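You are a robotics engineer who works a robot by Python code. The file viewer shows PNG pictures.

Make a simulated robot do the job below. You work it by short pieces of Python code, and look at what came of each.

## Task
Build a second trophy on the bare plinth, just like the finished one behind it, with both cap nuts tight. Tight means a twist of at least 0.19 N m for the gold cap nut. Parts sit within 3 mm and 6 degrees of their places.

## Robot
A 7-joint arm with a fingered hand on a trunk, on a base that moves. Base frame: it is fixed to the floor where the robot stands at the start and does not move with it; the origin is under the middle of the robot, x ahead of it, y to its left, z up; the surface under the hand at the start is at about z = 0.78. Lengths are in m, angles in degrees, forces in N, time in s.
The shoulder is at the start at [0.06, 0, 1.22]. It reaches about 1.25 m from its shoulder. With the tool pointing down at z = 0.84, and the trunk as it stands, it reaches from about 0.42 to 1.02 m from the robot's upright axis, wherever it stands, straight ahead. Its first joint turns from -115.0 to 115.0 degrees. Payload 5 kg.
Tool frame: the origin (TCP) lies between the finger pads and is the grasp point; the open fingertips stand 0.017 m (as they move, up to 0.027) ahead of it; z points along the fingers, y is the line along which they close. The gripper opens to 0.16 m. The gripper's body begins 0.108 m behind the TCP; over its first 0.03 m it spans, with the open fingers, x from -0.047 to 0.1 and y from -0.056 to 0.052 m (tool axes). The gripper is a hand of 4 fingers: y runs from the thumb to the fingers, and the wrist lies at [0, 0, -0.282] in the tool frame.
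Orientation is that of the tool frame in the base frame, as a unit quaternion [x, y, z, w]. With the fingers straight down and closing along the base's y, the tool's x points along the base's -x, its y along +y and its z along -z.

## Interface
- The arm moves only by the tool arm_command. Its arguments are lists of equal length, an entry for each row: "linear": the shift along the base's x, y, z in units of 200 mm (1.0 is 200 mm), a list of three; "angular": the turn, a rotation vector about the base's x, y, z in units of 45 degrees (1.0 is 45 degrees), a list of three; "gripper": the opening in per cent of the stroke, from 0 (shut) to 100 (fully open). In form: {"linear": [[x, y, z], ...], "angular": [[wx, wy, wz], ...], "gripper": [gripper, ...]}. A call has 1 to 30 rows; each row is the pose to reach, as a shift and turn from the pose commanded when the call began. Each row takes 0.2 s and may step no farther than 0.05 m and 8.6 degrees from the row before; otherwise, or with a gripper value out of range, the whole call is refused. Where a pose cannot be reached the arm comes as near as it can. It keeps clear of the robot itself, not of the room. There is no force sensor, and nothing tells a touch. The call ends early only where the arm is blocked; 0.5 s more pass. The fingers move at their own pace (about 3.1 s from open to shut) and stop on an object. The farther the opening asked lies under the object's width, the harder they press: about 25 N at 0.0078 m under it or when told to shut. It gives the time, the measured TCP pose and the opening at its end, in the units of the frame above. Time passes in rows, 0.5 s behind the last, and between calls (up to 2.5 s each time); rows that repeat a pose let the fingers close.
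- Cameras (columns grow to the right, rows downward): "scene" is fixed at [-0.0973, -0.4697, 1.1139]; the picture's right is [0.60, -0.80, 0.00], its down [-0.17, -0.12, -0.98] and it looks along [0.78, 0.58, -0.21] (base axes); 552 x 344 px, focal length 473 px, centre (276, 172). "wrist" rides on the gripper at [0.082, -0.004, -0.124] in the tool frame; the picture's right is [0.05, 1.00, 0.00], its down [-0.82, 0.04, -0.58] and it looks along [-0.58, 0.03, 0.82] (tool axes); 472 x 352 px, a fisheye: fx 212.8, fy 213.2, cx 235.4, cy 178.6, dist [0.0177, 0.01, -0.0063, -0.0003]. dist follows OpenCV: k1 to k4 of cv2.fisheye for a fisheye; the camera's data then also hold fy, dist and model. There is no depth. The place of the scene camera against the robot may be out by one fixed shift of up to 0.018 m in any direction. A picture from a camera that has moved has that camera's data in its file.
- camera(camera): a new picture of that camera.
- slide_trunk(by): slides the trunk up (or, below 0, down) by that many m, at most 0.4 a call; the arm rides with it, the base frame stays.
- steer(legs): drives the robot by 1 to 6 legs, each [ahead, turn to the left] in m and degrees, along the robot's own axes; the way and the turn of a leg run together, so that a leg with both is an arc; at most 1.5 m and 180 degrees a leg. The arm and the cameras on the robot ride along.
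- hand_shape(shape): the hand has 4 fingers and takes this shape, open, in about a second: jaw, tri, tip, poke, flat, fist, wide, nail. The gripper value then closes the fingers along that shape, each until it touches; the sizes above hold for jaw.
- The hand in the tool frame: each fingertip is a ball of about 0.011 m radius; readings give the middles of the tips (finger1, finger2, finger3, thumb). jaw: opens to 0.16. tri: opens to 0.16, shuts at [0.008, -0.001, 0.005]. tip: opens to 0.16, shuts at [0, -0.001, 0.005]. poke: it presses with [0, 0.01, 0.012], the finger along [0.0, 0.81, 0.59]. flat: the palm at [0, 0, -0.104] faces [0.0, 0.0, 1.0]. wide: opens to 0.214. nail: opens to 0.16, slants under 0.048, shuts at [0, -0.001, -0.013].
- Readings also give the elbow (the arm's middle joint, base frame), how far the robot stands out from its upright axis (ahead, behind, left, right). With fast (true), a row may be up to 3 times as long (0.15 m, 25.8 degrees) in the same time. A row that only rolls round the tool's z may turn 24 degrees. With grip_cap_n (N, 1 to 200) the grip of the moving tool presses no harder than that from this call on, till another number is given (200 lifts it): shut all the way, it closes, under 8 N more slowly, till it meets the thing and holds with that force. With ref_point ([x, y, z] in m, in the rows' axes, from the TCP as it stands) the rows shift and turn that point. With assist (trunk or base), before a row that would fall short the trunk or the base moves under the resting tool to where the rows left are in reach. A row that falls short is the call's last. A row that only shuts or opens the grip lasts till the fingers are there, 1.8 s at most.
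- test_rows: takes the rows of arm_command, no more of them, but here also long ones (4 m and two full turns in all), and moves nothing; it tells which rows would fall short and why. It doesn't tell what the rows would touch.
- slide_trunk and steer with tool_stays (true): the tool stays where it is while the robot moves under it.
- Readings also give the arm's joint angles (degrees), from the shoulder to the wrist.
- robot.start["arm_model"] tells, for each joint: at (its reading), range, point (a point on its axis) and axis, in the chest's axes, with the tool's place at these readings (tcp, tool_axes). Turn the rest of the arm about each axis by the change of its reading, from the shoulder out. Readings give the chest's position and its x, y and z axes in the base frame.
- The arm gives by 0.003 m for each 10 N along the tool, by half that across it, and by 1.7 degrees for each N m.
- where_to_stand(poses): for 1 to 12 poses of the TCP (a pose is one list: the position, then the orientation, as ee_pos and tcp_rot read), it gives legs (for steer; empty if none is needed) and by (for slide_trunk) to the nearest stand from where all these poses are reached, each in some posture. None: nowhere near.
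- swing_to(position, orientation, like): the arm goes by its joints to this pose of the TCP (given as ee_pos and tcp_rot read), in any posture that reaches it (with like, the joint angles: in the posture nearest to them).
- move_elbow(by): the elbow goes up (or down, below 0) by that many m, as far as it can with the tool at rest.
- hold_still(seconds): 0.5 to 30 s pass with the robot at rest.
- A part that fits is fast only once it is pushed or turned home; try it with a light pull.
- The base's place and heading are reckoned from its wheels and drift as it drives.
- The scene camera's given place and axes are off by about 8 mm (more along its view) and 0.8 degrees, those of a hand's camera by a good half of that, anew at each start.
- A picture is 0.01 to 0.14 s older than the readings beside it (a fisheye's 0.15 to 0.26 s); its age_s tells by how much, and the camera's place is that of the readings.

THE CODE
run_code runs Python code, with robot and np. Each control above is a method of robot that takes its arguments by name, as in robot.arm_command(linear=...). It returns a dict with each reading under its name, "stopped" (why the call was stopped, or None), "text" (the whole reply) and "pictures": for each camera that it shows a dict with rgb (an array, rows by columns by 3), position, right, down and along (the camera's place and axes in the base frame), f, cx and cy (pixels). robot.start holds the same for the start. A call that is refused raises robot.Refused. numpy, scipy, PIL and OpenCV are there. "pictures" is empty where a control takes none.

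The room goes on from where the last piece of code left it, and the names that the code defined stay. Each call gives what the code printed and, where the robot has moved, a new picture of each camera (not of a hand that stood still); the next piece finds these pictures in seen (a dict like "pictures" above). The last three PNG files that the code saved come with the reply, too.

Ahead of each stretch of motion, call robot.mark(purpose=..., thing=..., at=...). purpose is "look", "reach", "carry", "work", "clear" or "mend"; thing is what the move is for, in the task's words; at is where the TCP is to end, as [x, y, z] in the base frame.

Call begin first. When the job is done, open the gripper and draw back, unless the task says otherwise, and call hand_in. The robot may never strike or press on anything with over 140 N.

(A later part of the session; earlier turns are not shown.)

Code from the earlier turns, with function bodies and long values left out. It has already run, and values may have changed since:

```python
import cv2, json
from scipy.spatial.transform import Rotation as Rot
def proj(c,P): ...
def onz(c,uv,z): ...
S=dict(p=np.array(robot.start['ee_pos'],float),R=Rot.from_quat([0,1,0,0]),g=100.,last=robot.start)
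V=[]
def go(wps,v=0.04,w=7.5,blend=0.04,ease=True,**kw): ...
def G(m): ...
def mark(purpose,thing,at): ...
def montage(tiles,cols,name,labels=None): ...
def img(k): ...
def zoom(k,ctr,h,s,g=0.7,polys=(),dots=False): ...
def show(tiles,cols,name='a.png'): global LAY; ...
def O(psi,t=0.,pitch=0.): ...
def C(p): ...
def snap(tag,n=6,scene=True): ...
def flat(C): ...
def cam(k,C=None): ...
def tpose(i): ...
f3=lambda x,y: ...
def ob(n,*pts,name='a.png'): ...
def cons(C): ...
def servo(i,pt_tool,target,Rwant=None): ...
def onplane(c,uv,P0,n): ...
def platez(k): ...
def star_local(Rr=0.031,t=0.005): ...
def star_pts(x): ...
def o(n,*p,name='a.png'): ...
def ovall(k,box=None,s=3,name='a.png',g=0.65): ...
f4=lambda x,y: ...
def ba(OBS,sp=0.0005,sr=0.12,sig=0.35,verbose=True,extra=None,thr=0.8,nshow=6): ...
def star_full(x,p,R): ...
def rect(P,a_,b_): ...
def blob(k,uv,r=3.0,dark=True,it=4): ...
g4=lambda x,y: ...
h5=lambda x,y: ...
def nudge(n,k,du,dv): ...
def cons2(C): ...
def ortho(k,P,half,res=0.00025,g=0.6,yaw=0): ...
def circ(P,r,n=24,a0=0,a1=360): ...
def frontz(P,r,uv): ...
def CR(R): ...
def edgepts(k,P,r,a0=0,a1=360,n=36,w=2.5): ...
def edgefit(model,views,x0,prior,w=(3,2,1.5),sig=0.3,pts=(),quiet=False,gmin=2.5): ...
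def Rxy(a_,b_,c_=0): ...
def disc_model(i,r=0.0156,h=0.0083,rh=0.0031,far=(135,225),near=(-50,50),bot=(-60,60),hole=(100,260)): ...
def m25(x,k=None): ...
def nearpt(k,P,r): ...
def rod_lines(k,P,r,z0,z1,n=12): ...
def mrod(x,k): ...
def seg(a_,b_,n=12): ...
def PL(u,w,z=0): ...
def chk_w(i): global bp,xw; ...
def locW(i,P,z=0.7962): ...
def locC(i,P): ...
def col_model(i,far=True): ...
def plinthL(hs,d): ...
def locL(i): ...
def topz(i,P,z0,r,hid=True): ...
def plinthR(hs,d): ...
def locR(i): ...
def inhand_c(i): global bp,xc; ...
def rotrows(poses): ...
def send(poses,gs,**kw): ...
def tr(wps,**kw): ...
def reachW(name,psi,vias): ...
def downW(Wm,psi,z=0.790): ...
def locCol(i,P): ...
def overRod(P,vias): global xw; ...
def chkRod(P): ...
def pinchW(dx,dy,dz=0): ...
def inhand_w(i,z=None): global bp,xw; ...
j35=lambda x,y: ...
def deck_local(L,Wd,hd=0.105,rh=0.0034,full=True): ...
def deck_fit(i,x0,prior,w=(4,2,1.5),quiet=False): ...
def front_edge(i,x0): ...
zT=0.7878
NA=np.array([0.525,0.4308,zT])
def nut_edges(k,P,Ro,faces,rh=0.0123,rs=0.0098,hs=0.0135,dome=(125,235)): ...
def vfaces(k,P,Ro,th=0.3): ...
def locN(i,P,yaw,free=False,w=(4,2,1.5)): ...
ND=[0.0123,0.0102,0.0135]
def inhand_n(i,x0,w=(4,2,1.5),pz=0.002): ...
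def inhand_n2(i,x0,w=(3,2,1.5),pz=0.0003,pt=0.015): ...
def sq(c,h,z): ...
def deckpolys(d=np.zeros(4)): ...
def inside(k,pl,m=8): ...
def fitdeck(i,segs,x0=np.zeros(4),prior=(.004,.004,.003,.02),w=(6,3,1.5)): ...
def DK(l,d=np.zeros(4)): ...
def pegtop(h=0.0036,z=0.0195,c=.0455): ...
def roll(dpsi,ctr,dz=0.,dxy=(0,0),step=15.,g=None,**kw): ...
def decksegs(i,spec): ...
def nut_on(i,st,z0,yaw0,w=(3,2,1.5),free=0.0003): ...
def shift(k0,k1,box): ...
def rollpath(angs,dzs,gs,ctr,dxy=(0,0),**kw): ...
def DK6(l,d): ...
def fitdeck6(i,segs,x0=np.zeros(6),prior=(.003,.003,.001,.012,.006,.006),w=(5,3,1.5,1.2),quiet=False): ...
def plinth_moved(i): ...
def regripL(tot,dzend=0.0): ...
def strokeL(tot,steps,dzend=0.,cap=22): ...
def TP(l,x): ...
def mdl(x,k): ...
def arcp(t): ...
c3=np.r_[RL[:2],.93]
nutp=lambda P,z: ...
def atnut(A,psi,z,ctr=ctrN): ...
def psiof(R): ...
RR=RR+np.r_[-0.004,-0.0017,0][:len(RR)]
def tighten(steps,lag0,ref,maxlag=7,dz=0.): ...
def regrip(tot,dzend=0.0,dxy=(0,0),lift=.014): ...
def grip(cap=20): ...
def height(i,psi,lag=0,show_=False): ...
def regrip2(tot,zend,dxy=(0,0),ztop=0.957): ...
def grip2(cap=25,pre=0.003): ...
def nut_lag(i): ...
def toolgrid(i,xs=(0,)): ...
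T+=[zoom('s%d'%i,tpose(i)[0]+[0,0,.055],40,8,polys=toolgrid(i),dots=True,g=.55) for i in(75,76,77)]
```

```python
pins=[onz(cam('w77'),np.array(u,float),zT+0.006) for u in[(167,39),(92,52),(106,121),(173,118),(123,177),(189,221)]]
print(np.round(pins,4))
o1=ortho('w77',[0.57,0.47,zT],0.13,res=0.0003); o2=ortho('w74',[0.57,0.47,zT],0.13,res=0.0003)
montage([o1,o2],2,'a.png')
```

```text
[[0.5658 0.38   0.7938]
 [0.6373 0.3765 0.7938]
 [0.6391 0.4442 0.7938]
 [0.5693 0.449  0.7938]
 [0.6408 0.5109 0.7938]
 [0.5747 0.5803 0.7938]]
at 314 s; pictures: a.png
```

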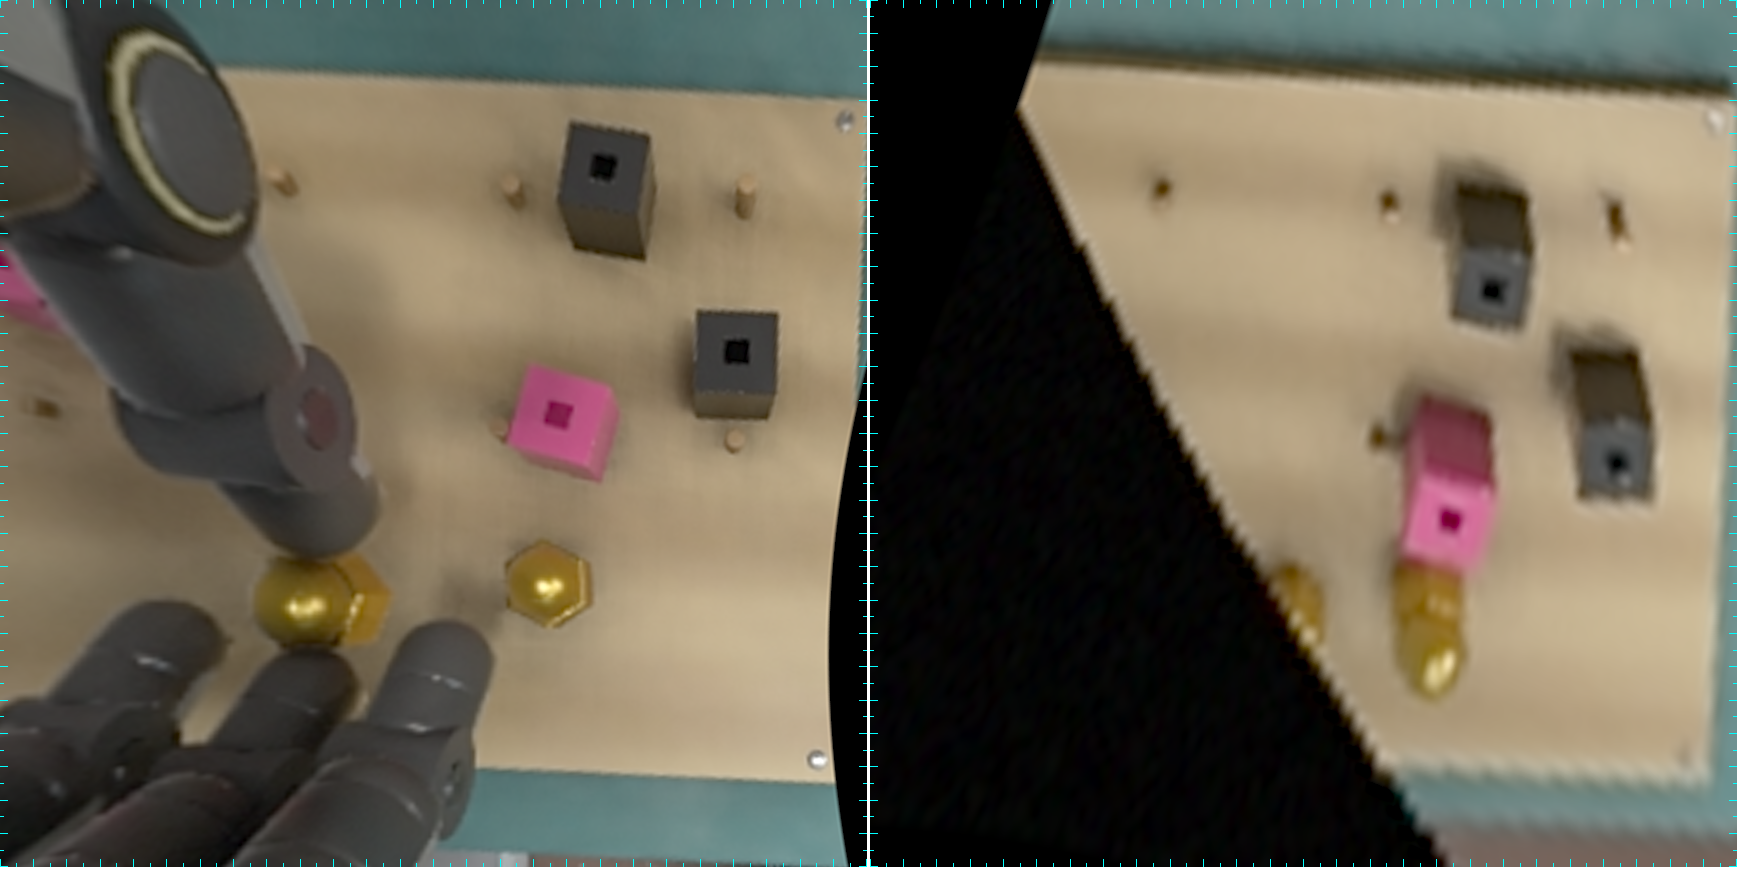

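```python
mark('clear','gold cap nut',[0.936,0.429,0.99])
P_=S['p'].copy(); R_=S['R']
send([(P_+[0,0,.003],R_),(P_+[0,0,.004],R_),(P_+[0,0,.012],R_)],[G(.024),G(.034),G(.036)])
S['off']=np.array([0.003,0.0012,-0.001])
mark('reach','gold cap nut',[NA[0],NA[1],0.8095])
Rw=O(16); pt=np.r_[NA[:2],0.838]-Rw.apply([0,-0.0005,0])
go([(P_+[0,0,.05],None,None),(C([0.78,0.45,1.0]),CR(O(50)),None),(C(pt+[0.01,0.005,0.07]),CR(Rw),None),(C(pt),None,G(.036))])
snap('over nut A'); i=len(V)-1
P,yaw,m,_=locN(i,np.r_[NA[:2],zT],0); print(P,yaw)
show([zoom('w%d'%i,(230,150),50,8,polys=m,dots=True),zoom('s%d'%i,c3,20,20,polys=deckpolys(),dots=True)],2)
```

```text
V140 over nut A: tp=[0.5257 0.431  0.8353] cam-cmd=[ 3.9  0.9 -3.7] read-cmd=[ 3.2  0.9 -3.1] dR=[-0.46 -0.12  0.5 ] op=0.035 J=[-30.6, 63.7, 22.3, 110.9, -70.1, 21.4, 3.6]
   tips=[[29.8, 27.7, 6.0], [-0.4, 29.6, 6.7], [-29.6, 27.5, 6.4], [-0.2, -30.7, 4.4]]
edgefit rms 1.26 x [ 0.5223  0.4327 -0.0885  0.0123  0.0102  0.0135] sd [0.0001 0.0002 0.0341 0.     0.     0.    ]
[0.5223 0.4327 0.7878] -5.071042447649139
at 319 s; pictures: scene, wrist, a.png
```

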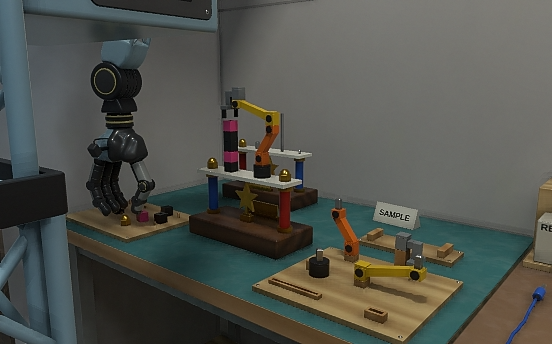

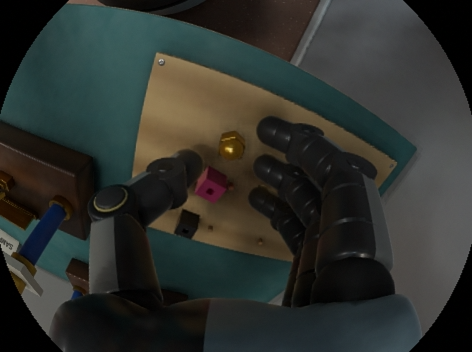

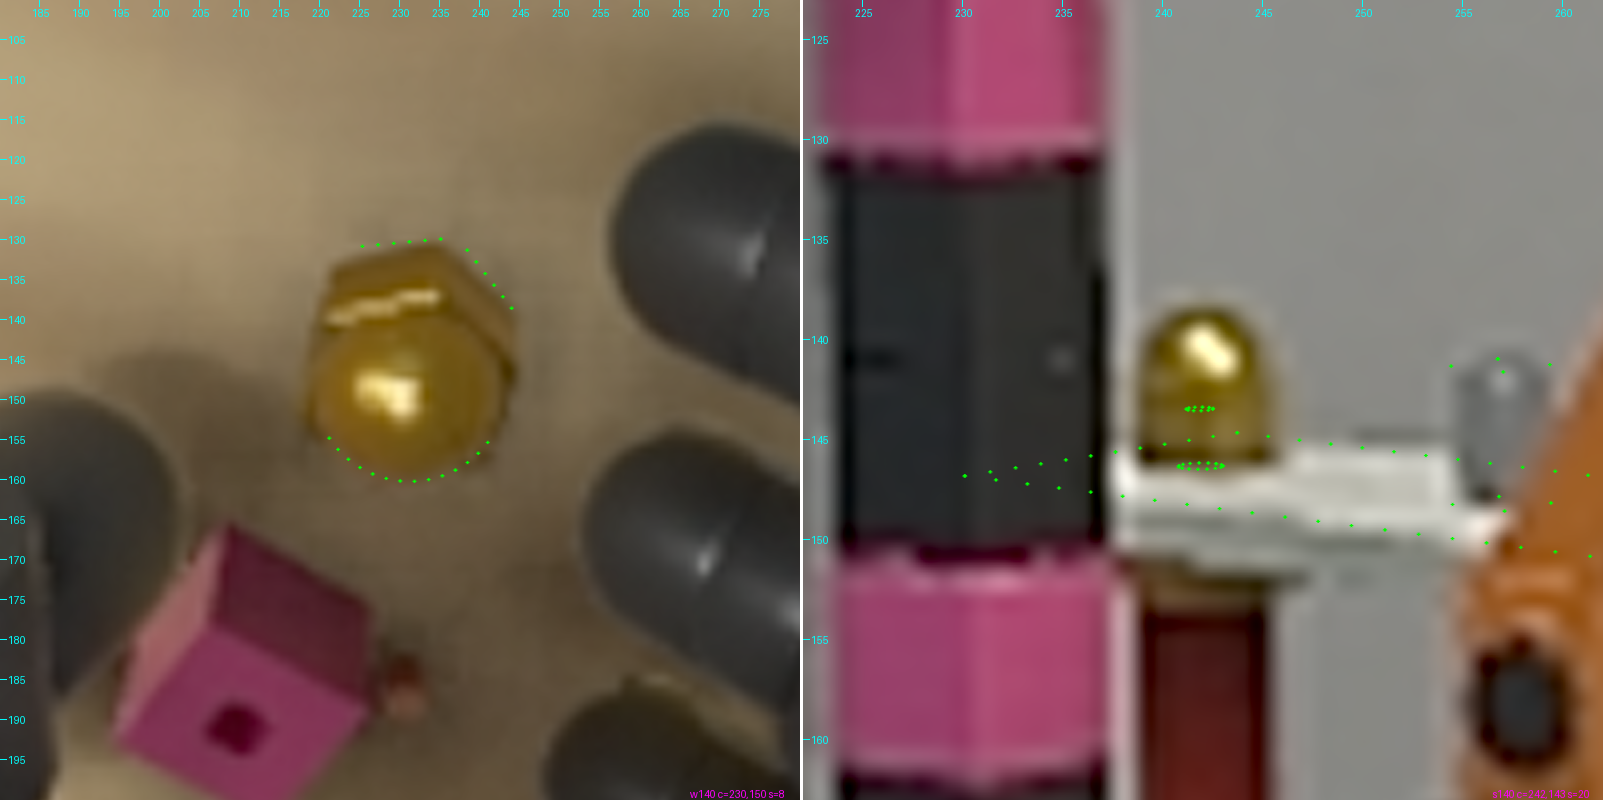

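```python
k='w140'; fs=vfaces(k,np.r_[.523,.4325,zT],Rxy(0,0,0))
mN=lambda x,k=k:nut_edges(k,np.r_[x[:2],zT],Rxy(0,0,x[2]),fs,*ND)
cor=lambda x,a:np.r_[x[:2],zT]+.0123*np.array([np.cos(x[2]+np.radians(a)),np.sin(x[2]+np.radians(a)),0])
x=edgefit(mN,[k],np.array([.5232,.4322,0.03]),np.array([.002,.002,.1]),w=(1.5,1),pts=[(k,lambda x:cor(x,180),np.array([234.6,130.4]),.3),(k,lambda x:cor(x,240),np.array([221.5,133.5]),.3)])
NAv=np.r_[x[:2],zT]; print(NAv,np.degrees(x[2]))
def cube_edges(k,P,Ro,a=0.022,hole=0.0066,mask=None):
    """P: centre of the bottom face; silhouette and top edges plus the hole's rim"""
    c_=cam(k); l=Ro.inv().apply(c_['position']-P); h=a/2; L=[]
    cs=[np.array([h*sx,h*sy,0]) for sx,sy in[(1,1),(-1,1),(-1,-1),(1,-1)]]; ns=[np.array(n) for n in[(0,1,0),(-1,0,0),(0,-1,0),(1,0,0)]]; vis=[l@n>h+0.004 for n in ns]; up=np.array([0,0,a])
    for j in range(4):
        A,B=cs[j],cs[(j+1)%4]; e=seg(A*.85+B*.15,A*.15+B*.85,6); L.append(e+up)
        if vis[j]: L.append(e)
        if vis[j]!=vis[j-1]: L.append(seg(A+up*.2,A+up*.8,4))
        L.append(seg(A*.7+B*.3,A*.3+B*.7,3)*hole/a+up)
    return [P+Ro.apply(e) for e in L]
def locCube(i,P,yaw,w=(4,2,1.5),free=False,quiet=False):
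    k='w%d'%i; m=lambda x,k=k:cube_edges(k,np.r_[x[:2],zT],Rxy(0,0,x[2]),*x[3:5])
    x=edgefit(m,[k],np.r_[P[:2],np.radians(yaw),CD],np.r_[.003,.003,.2,[.001 if free else 1e-5]*2],w=w,quiet=quiet); return np.r_[x[:2],zT],np.degrees(x[2]),m(x),x[3:]
CD=[0.022,0.0066]
Pc,yc,mc,dd=locCube(140,[0.5665,0.4268],-15,free=True); print(Pc,yc,dd)
for psi in(8,12,16):
    Rw=O(psi); d=[]
    for y in(.028,.02,.012,.008):
        q=NAv+Rw.apply([-.03,y+.0005,0]); l=Rxy(0,0,np.radians(yc)).inv().apply(q-Pc)[:2]; d.append(round(1000*np.linalg.norm(l-np.clip(l,-.011,.011)),1))
    print(psi,d)
show([zoom('w140',(225,165),45,9,polys=mN(x)+mc,dots=True)],1)
```

```text
edgefit rms 1.09 x [0.523  0.4329 0.0818] sd [0.0001 0.0001 0.0156]
[0.523  0.4329 0.7878] 4.685066154580221
edgefit rms 0.79 x [ 0.5665  0.4271 -0.2947  0.0216  0.0062] sd [0.0001 0.0001 0.011  0.0001 0.0002]
[0.5665 0.4271 0.7878] -16.883885526178084 [0.0216 0.0062]
8 [np.float64(26.6), np.float64(19.0), np.float64(11.9), np.float64(8.9)]
12 [np.float64(29.1), np.float64(21.4), np.float64(14.1), np.float64(10.8)]
16 [np.float64(31.6), np.float64(23.9), np.float64(16.4), np.float64(12.9)]
at 319 s; pictures: a.png
```

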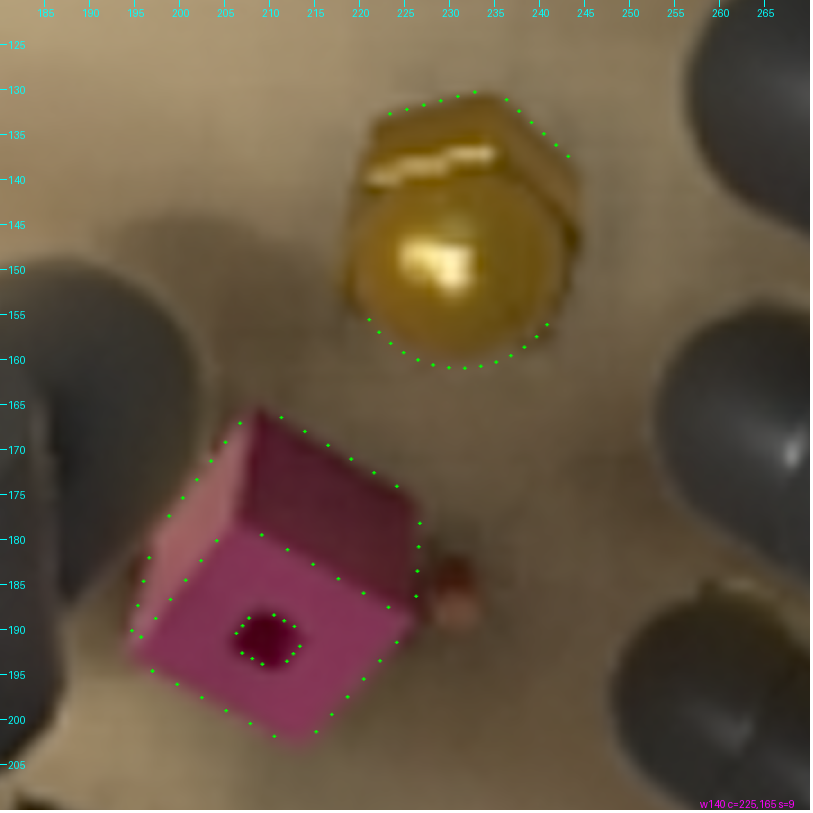

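```python
pc,Rc=servo(140,[0.0,0.0012,0.0218],NAv,O(12)); print(pc-S['p'])
go([(pc+[0,0,.010],Rc,G(.034)),(pc,None,G(.032))],v=0.008,blend=0.003)
snap('at nut A',n=4); i=len(V)-1; print(nut_lag(i))
show([zoom('w76',(230,162),36,10),zoom('w%d'%i,(230,162),36,10)],2)
```

```text
[-0.0024  0.0007 -0.0257]
V141 at nut A: tp=[0.5227 0.4312 0.8105] cam-cmd=[ 3.3  0.4 -2.7] read-cmd=[ 2.   1.6 -2.7] dR=[-0.48  0.25  0.05] op=0.0336 J=[-33.1, 65.6, 19.2, 109.6, -70.8, 18.3, 9.7]
   tips=[[29.7, 26.6, 5.8], [-0.7, 27.4, 6.0], [-30.7, 26.3, 5.8], [-0.6, -29.2, 3.7]]
(9.0, 226.9, 157.1, 0.22)
at 320 s; pictures: scene, wrist, a.png
```

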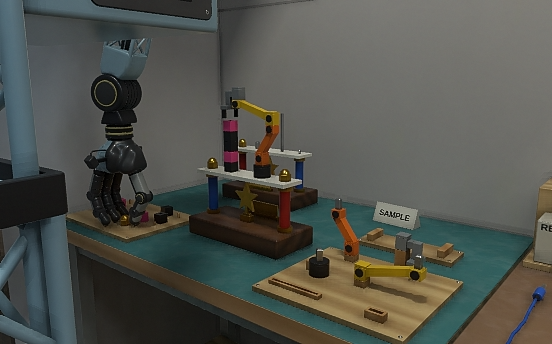

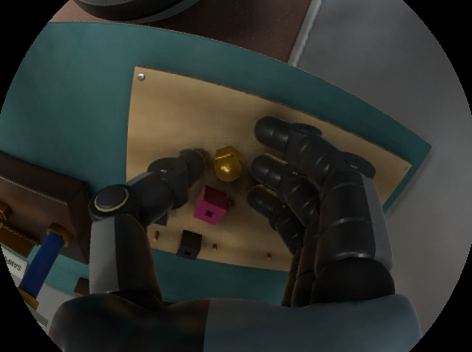

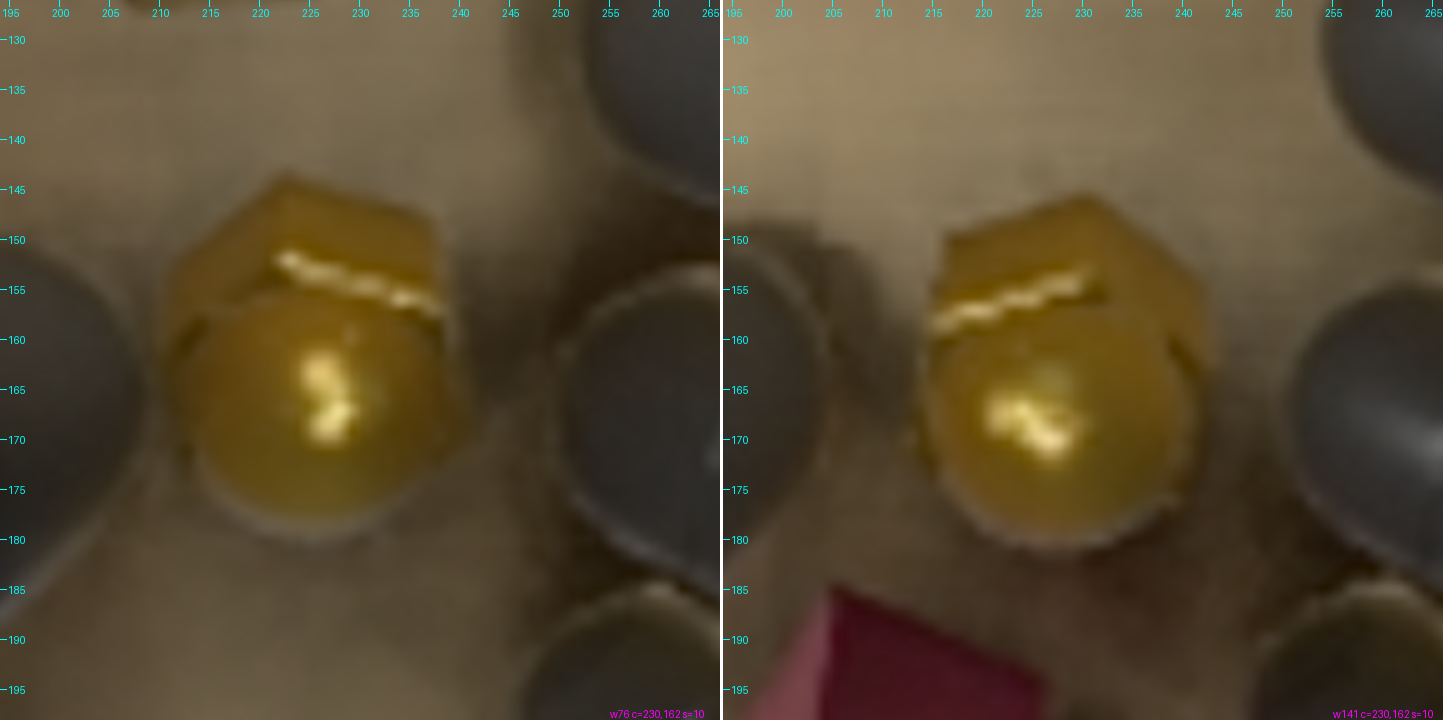

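```python
send([(S['p'],S['R'])]*4,[G(.02),G(.012),G(.012),G(.012)],grip_cap_n=10)
t=np.array(S['last']['fingertips']); print(S['last']['opening'],(t*1000).round(1).tolist())
if 0.040<t[1,1]-t[3,1]<0.0438:
    mark('carry','gold cap nut',[RR[0],RR[1],0.948])
    P_=S['p'].copy(); send([(P_+[0,0,d],S['R']) for d in(.004,.012,.024,.036)],[G(.012)]*4)
snap('nut A lifted'); i=len(V)-1; print(nut_lag(i))
xa,_,m=inhand_n2(i,np.array([-0.0005,0.0021,0.0205,0,0,0.15]))
show([zoom('w141',(230,162),36,10),zoom('w%d'%i,(230,162),36,10,polys=m,dots=True)],2)
```

```text
0.0176 [[29.1, 18.1, 6.1], [0.1, 21.3, 7.5], [-30.0, 17.2, 6.1], [-0.2, -21.1, 3.8]]
V142 nut A lifted: tp=[0.5208 0.4304 0.8463] cam-cmd=[ 1.3 -0.4 -2.9] read-cmd=[ 2.3  0.5 -1.5] dR=[-0.39  0.05  0.18] op=0.0127 J=[-31.3, 62.0, 21.7, 112.1, -68.2, 20.3, 7.2]
   tips=[[29.8, 15.9, 6.3], [-0.3, 16.7, 5.7], [-30.0, 17.2, 6.1], [0.3, -18.1, 3.9]]
(13.0, 231.2, 170.4, 0.11)
edgefit rms 0.90 x [-0.0018 -0.0001  0.0204  0.0063  0.0028  0.1621] sd [0.0002 0.0002 0.0003 0.0139 0.0127 0.045 ]
at 323 s; pictures: scene, wrist, a.png
```

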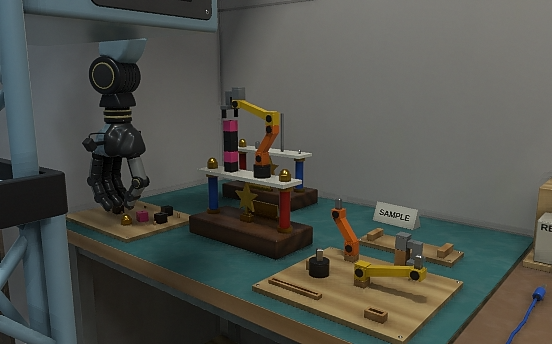

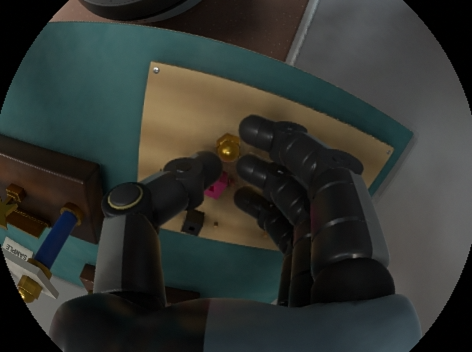

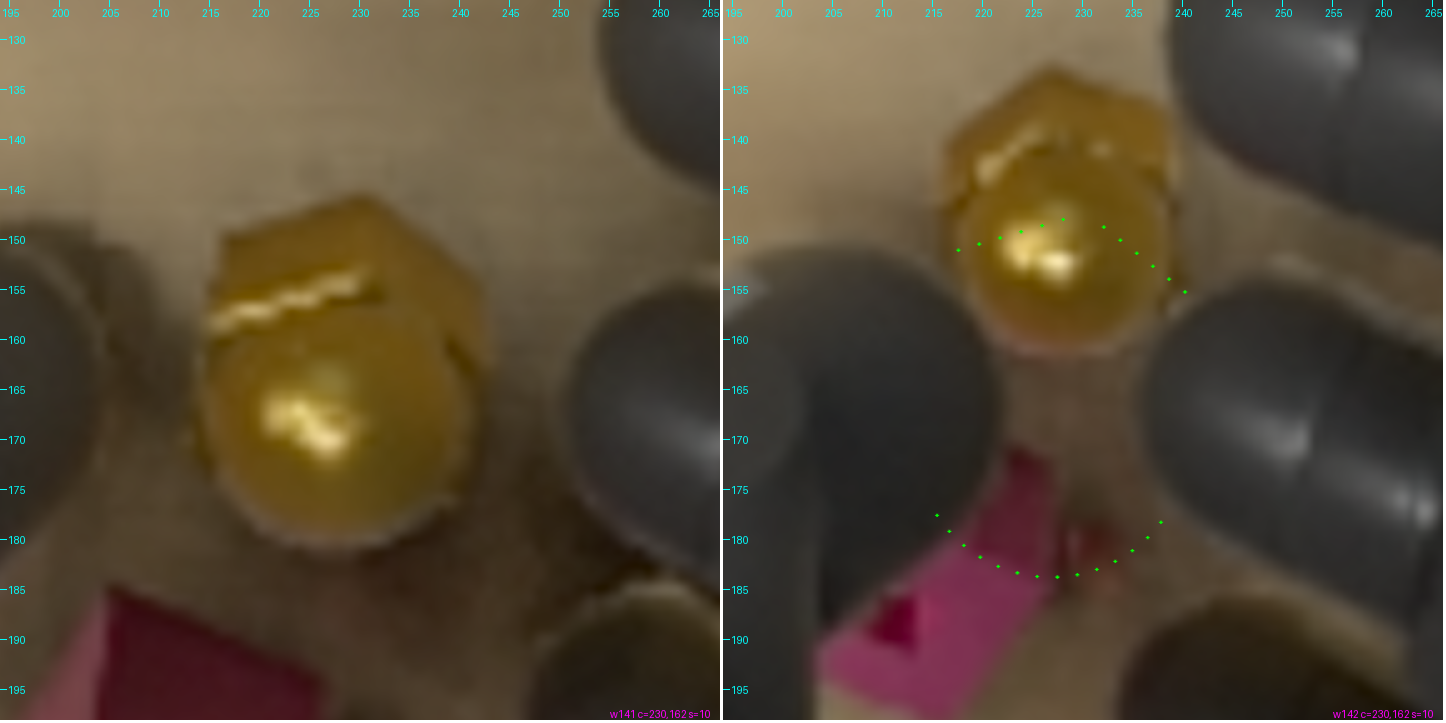

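```python
k='w142'; P0_=onz(cam(k),np.array([227.5,149.7]),zT+.0135); print(P0_)
fs=vfaces(k,np.r_[P0_[:2],zT],Rxy(0,0,np.radians(17)))
mN=lambda x,k=k:nut_edges(k,np.r_[x[:2],zT],Rxy(0,0,x[2]),fs,*ND)
x=edgefit(mN,[k],np.r_[P0_[:2],np.radians(17)],np.array([.002,.002,.1]),w=(1.5,1),pts=[(k,lambda x:cor(x,180),np.array([226.8,132.2]),.3),(k,lambda x:cor(x,120),np.array([238,136.5]),.4)])
NAv=np.r_[x[:2],zT]; print(NAv,np.degrees(x[2]))
Pc=onz(cam(k),np.array([211.,188.]),zT+.022); print(Pc)
for psi in(16,20,24,28):
    Rw=O(psi); d=[]
    for y in(.028,.02,.012,.008):
        q=NAv+Rw.apply([-.03,y-.001,0]); l=Rxy(0,0,np.radians(yc)).inv().apply(q-Pc)[:2]; d.append(round(1000*np.linalg.norm(l-np.clip(l,-.011,.011)),1))
    print(psi,d,'pin',np.linalg.norm((q-[Pc[0]+.001,Pc[1]+.022,0])[:2]).round(4))
show([zoom(k,(225,165),45,9,polys=mN(x),dots=True),zoom('s141',NAv+[0,0,.02],25,16),],2)
```

```text
[0.5255 0.4311 0.8013]
edgefit rms 0.77 x [0.5263 0.4318 0.3857] sd [0.0001 0.0001 0.0174]
[0.5263 0.4318 0.7878] 22.099205558387673
[0.5656 0.4246 0.8098]
16 [np.float64(29.7), np.float64(21.7), np.float64(13.8), np.float64(9.9)] pin 0.0133
20 [np.float64(31.9), np.float64(23.9), np.float64(16.0), np.float64(12.0)] pin 0.0146
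24 [np.float64(34.1), np.float64(26.1), np.float64(18.1), np.float64(14.2)] pin 0.0161
28 [np.float64(36.3), np.float64(28.3), np.float64(20.3), np.float64(16.3)] pin 0.0179
at 323 s; pictures: a.png
```

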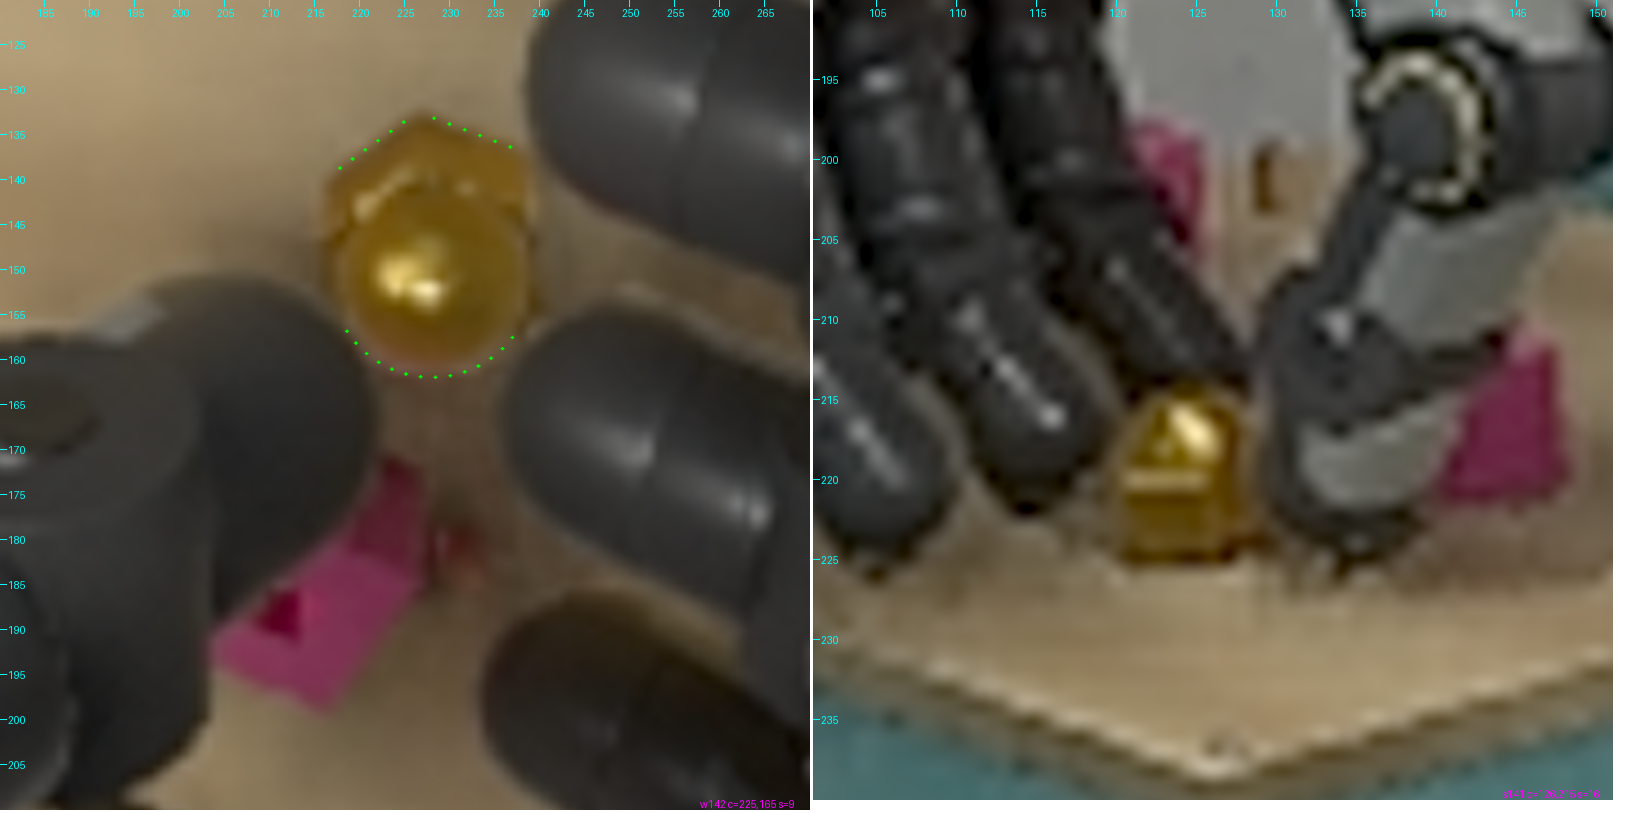

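```python
def sph(k,Q,r,n=20):
    c_=cam(k); d=Q-c_['position']; D=np.linalg.norm(d); d/=D; u=np.cross(d,[0,0,1.]); u/=np.linalg.norm(u); s_=np.cross(d,u); t=np.linspace(0,2*np.pi,n+1)
    return Q-d*r*r/D+r*np.sqrt(1-(r/D)**2)*(np.outer(np.cos(t),u)+np.outer(np.sin(t),s_))
def tipsph(i,k,dz=0.,dy=0.): 
    p,R=tpose(i); return [sph(k,p+R.apply(t+[0,dy*np.sign(t[1]),dz]),.011) for t in V[i]['tips']]
NA1=np.r_[0.523,0.4329,zT]
nutm=lambda k,P:[circ(P,.0123,12,0,360),circ(P+[0,0,.0114],.0123,12,0,360),sph(k,P+[0,0,.0135],.0102)]
show([zoom('s141',NA1+[0,0,.02],25,16,polys=tipsph(141,'s141')+nutm('s141',NA1),dots=True,g=.55),zoom('w141',(232,162),50,8,polys=tipsph(141,'w141'),dots=True,g=.55),
      zoom('s142',NA1+[0,0,.045],25,16,polys=tipsph(142,'s142'),dots=True,g=.55),zoom('w142',(232,162),50,8,polys=tipsph(142,'w142'),dots=True,g=.55)],2)
```

```text
at 323 s; pictures: a.png
```

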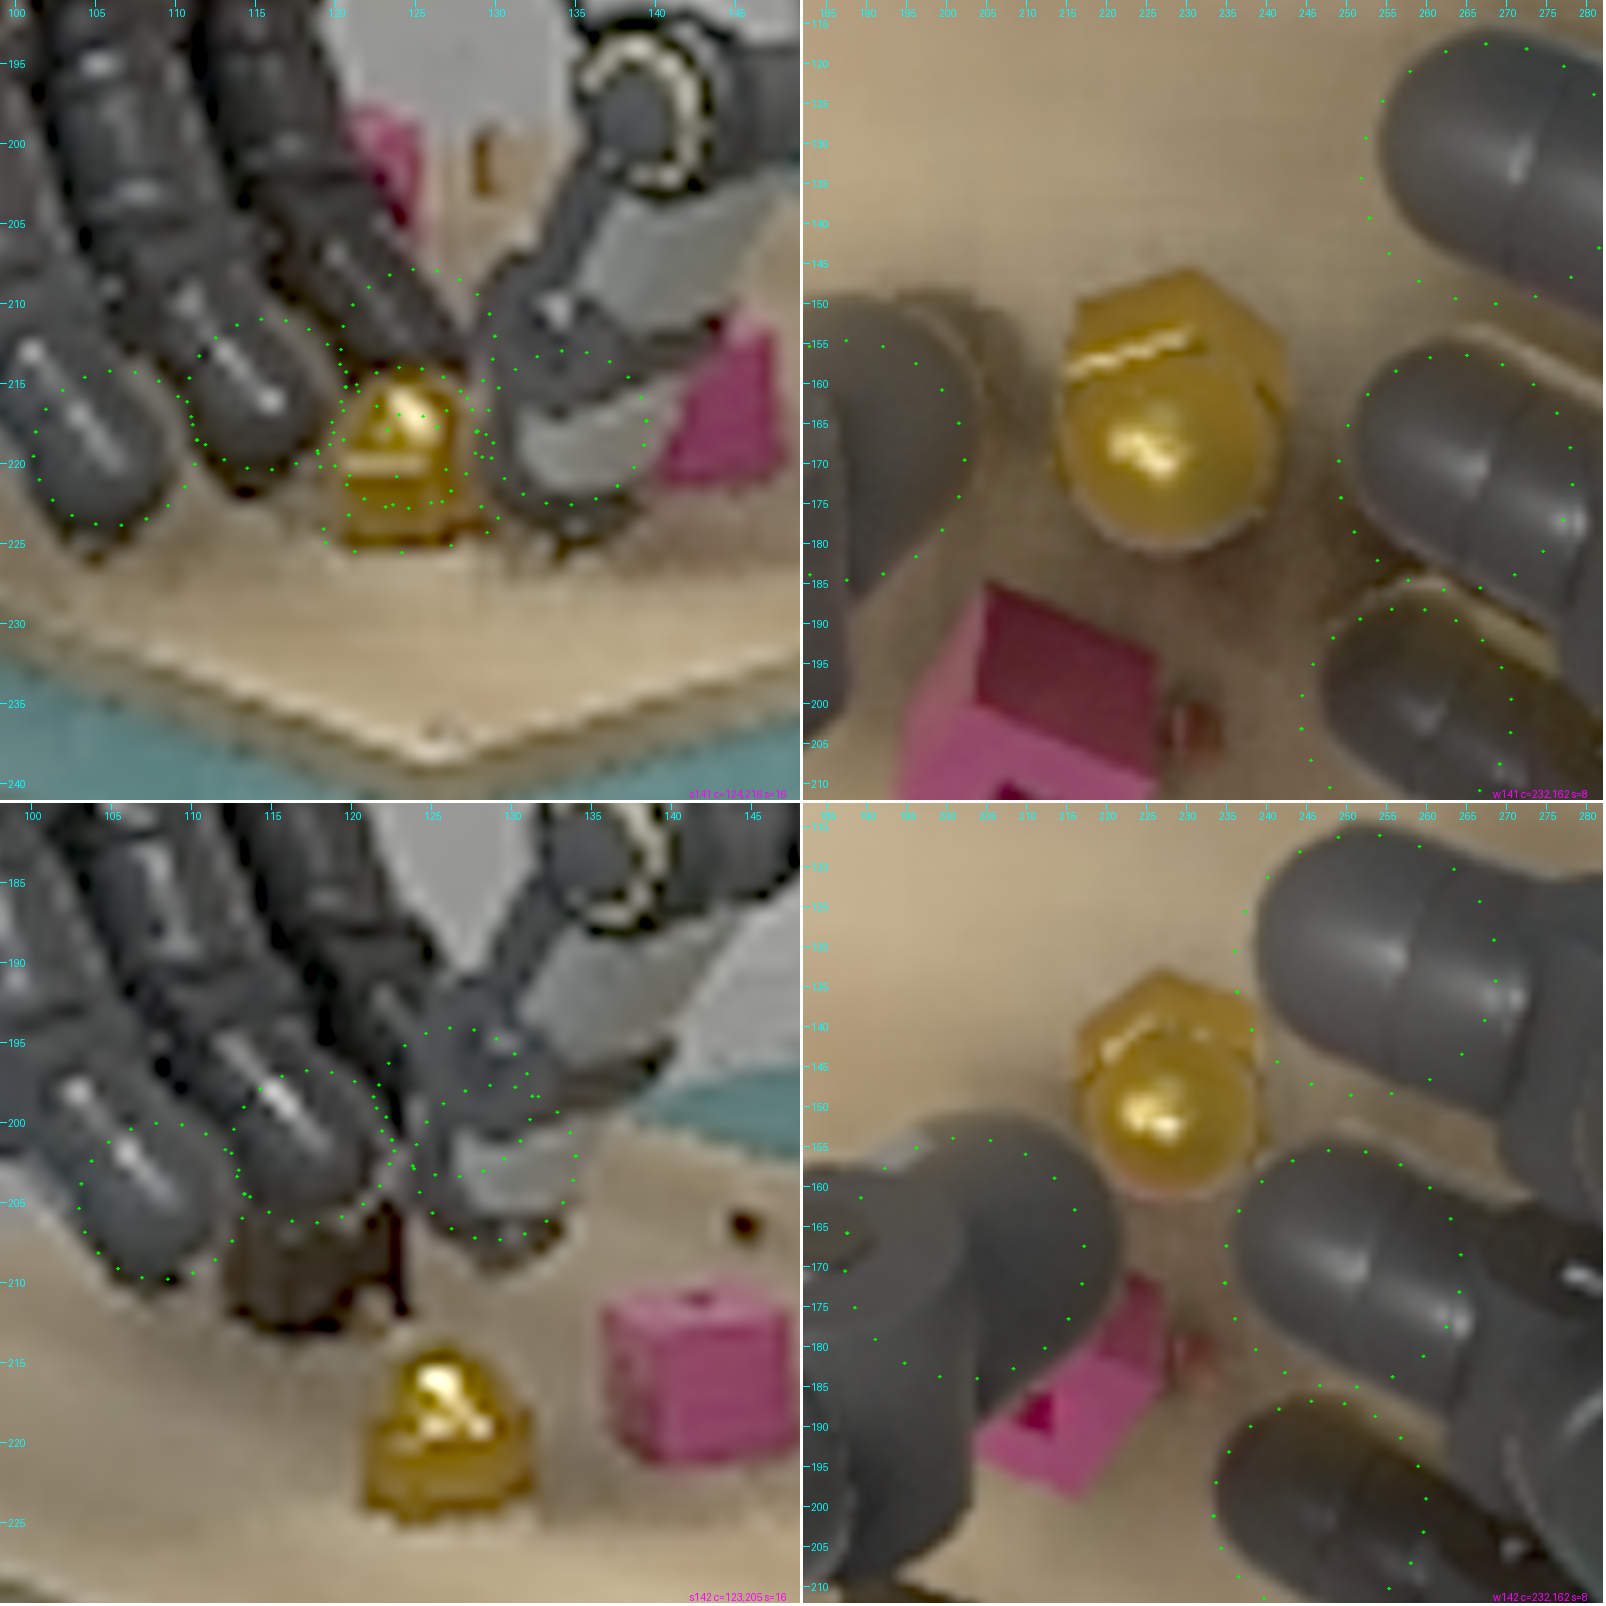

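```python
mark('mend','gold cap nut',[NAv[0],NAv[1],0.8095])
pc,Rc=servo(142,[0.001,0.0005,0.0213],NAv,O(22)); print(pc-S['p'])
go([(pc+[0,0,.026],Rc,G(.036)),(pc+[0,0,.008],Rc,G(.034)),(pc,None,G(.031))],v=0.008,w=5,blend=0.003)
snap('at nut A',n=4); i=len(V)-1; print(nut_lag(i))
show([zoom('w76',(230,162),36,10,polys=tipsph(76,'w76'),dots=True),zoom('w%d'%i,(230,162),36,10,polys=tipsph(i,'w%d'%i),dots=True)],2)
```

```text
[ 0.0067  0.0014 -0.0372]
V143 at nut A: tp=[0.529  0.4336 0.8103] cam-cmd=[ 2.9  1.5 -1.8] read-cmd=[ 3.1  1.8 -1.3] dR=[-0.39  0.02 -0.16] op=0.0319 J=[-30.7, 66.4, 21.9, 108.9, -73.0, 20.8, 0.1]
   tips=[[30.2, 26.9, 5.9], [0.0, 26.1, 5.0], [-30.3, 25.9, 6.0], [-0.7, -27.2, 3.5]]
(-1.0, 227.3, 154.9, 0.22)
at 325 s; pictures: scene, wrist, a.png
```

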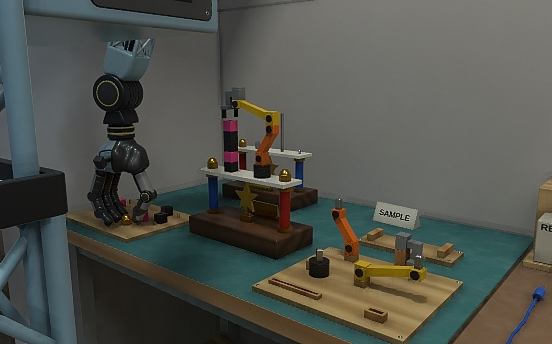

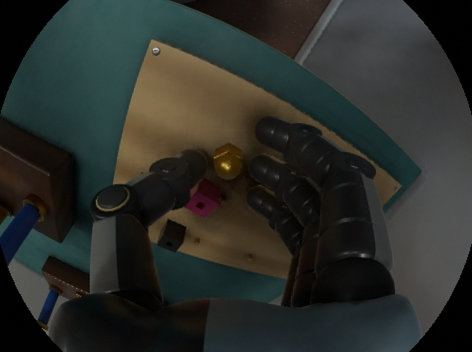

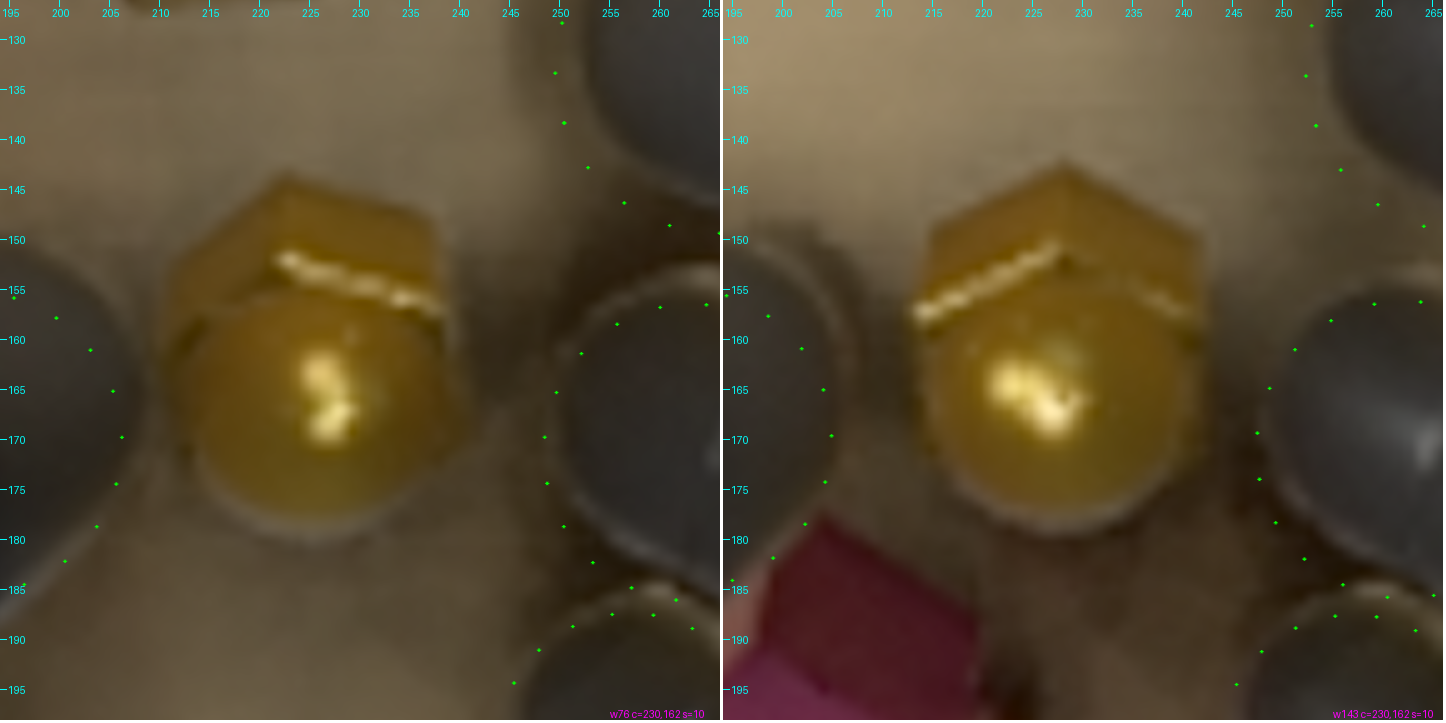

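```python
pc=S['p']+[0,0,.0013]
send([(pc,S['R'])]*5,[G(.024),G(.011),G(.011),G(.011),G(.011)],grip_cap_n=12)
snap('pinched',n=4); i=len(V)-1; print(nut_lag(i))
show([zoom('w143',(230,162),36,10),zoom('w%d'%i,(230,162),36,10)],2)
```

```text
V144 pinched: tp=[0.5295 0.4326 0.8131] cam-cmd=[ 3.4  0.4 -0.2] read-cmd=[3.5 1.4 0.3] dR=[-0.31  0.1  -0.1 ] op=0.0155 J=[-30.6, 66.2, 21.9, 109.2, -73.0, 20.8, 0.1]
   tips=[[29.9, 11.1, 4.4], [0.1, 22.6, 6.8], [-29.7, 13.0, 4.4], [0.3, -17.6, 2.7]]
(-3.0, 228.7, 153.9, 0.28)
at 327 s; pictures: scene, wrist, a.png
```

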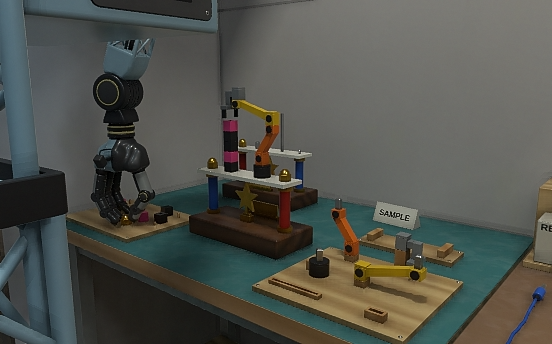

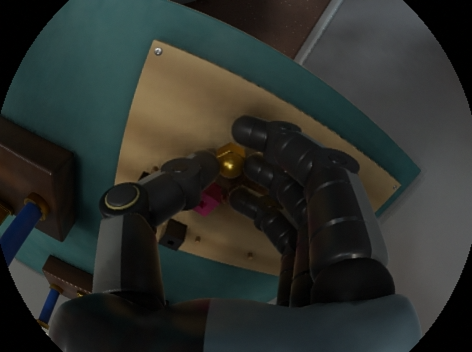

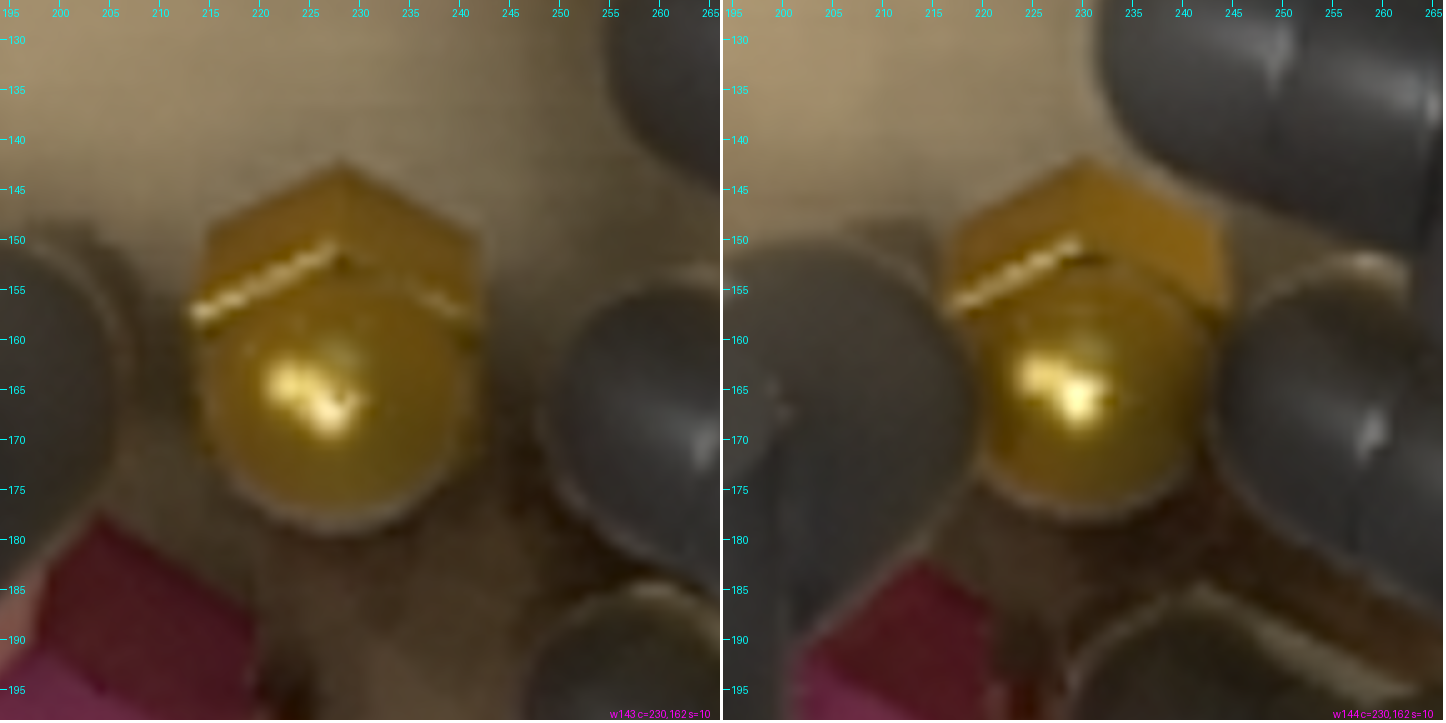

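```python
for j in(75,76,77,141,143,144): print(j,V[j]['tag'],'cmd',V[j]['cp'].round(4),'read',V[j]['p'],'tp',tpose(j)[0].round(4),'g',V[j]['g']*.0016,V[j]['op'],(V[j]['tips']*1000).round(1).tolist())
```

```text
75 above nut B cmd [0.5169 0.4732 0.8233] read [0.5196 0.4745 0.8217] tp [0.5219 0.4747 0.8209] g 0.03400000000000001 0.0368 [[30.3, 27.6, 5.4], [0.5, 28.2, 6.2], [-30.7, 28.5, 6.0], [1.0, -30.1, 4.3]]
76 at nut B cmd [0.5153 0.4728 0.8112] read [0.5184 0.475  0.8101] tp [0.5195 0.4745 0.8096] g 0.031 0.0304 [[29.8, 25.1, 6.4], [-0.2, 26.9, 5.0], [-30.5, 26.0, 6.5], [-0.4, -26.1, 2.6]]
77 nut B lifted cmd [0.5174 0.4721 0.8464] read [0.52   0.4744 0.8455] tp [0.5211 0.4746 0.846 ] g 0.012 0.0166 [[29.5, 13.8, 4.5], [-0.5, 23.3, 7.0], [-30.3, 14.4, 4.6], [-0.5, -19.1, 2.7]]
141 at nut A cmd [0.5194 0.4308 0.8133] read [0.5214 0.4324 0.8106] tp [0.5227 0.4312 0.8105] g 0.032 0.0336 [[29.7, 26.6, 5.8], [-0.7, 27.4, 6.0], [-30.7, 26.3, 5.8], [-0.6, -29.2, 3.7]]
143 at nut A cmd [0.5261 0.4321 0.812 ] read [0.5292 0.4339 0.8107] tp [0.529  0.4336 0.8103] g 0.031 0.0319 [[30.2, 26.9, 5.9], [0.0, 26.1, 5.0], [-30.3, 25.9, 6.0], [-0.7, -27.2, 3.5]]
144 pinched cmd [0.5261 0.4321 0.8133] read [0.5296 0.4335 0.8136] tp [0.5295 0.4326 0.8131] g 0.011 0.0155 [[29.9, 11.1, 4.4], [0.1, 22.6, 6.8], [-29.7, 13.0, 4.4], [0.3, -17.6, 2.7]]
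at 327 s; pictures: none, as the robot has not moved
```

```python
pc=S['p'].copy(); pc[2]=0.8106
send([(S['p'],S['R'])]+[(pc,S['R'])]*6,[G(.025),G(.027),G(.027),G(.012),G(.012),G(.012),G(.012)],grip_cap_n=10)
snap('pinched',n=4); i=len(V)-1; print(nut_lag(i))
show([zoom('w77',(230,162),36,10),zoom('w%d'%i,(230,162),36,10)],2)
```

```text
V145 pinched: tp=[0.5299 0.433  0.8102] cam-cmd=[ 3.8  0.8 -0.4] read-cmd=[1.9 2.4 0. ] dR=[-0.21  0.05 -0.13] op=0.0165 J=[-30.8, 66.5, 21.7, 109.0, -73.2, 20.6, 0.3]
   tips=[[30.0, 15.5, 4.5], [0.1, 22.6, 6.8], [-29.4, 12.2, 4.8], [-0.1, -20.0, 2.5]]
(-6.0, 229.8, 156.0, 0.23)
at 330 s; pictures: scene, wrist, a.png
```

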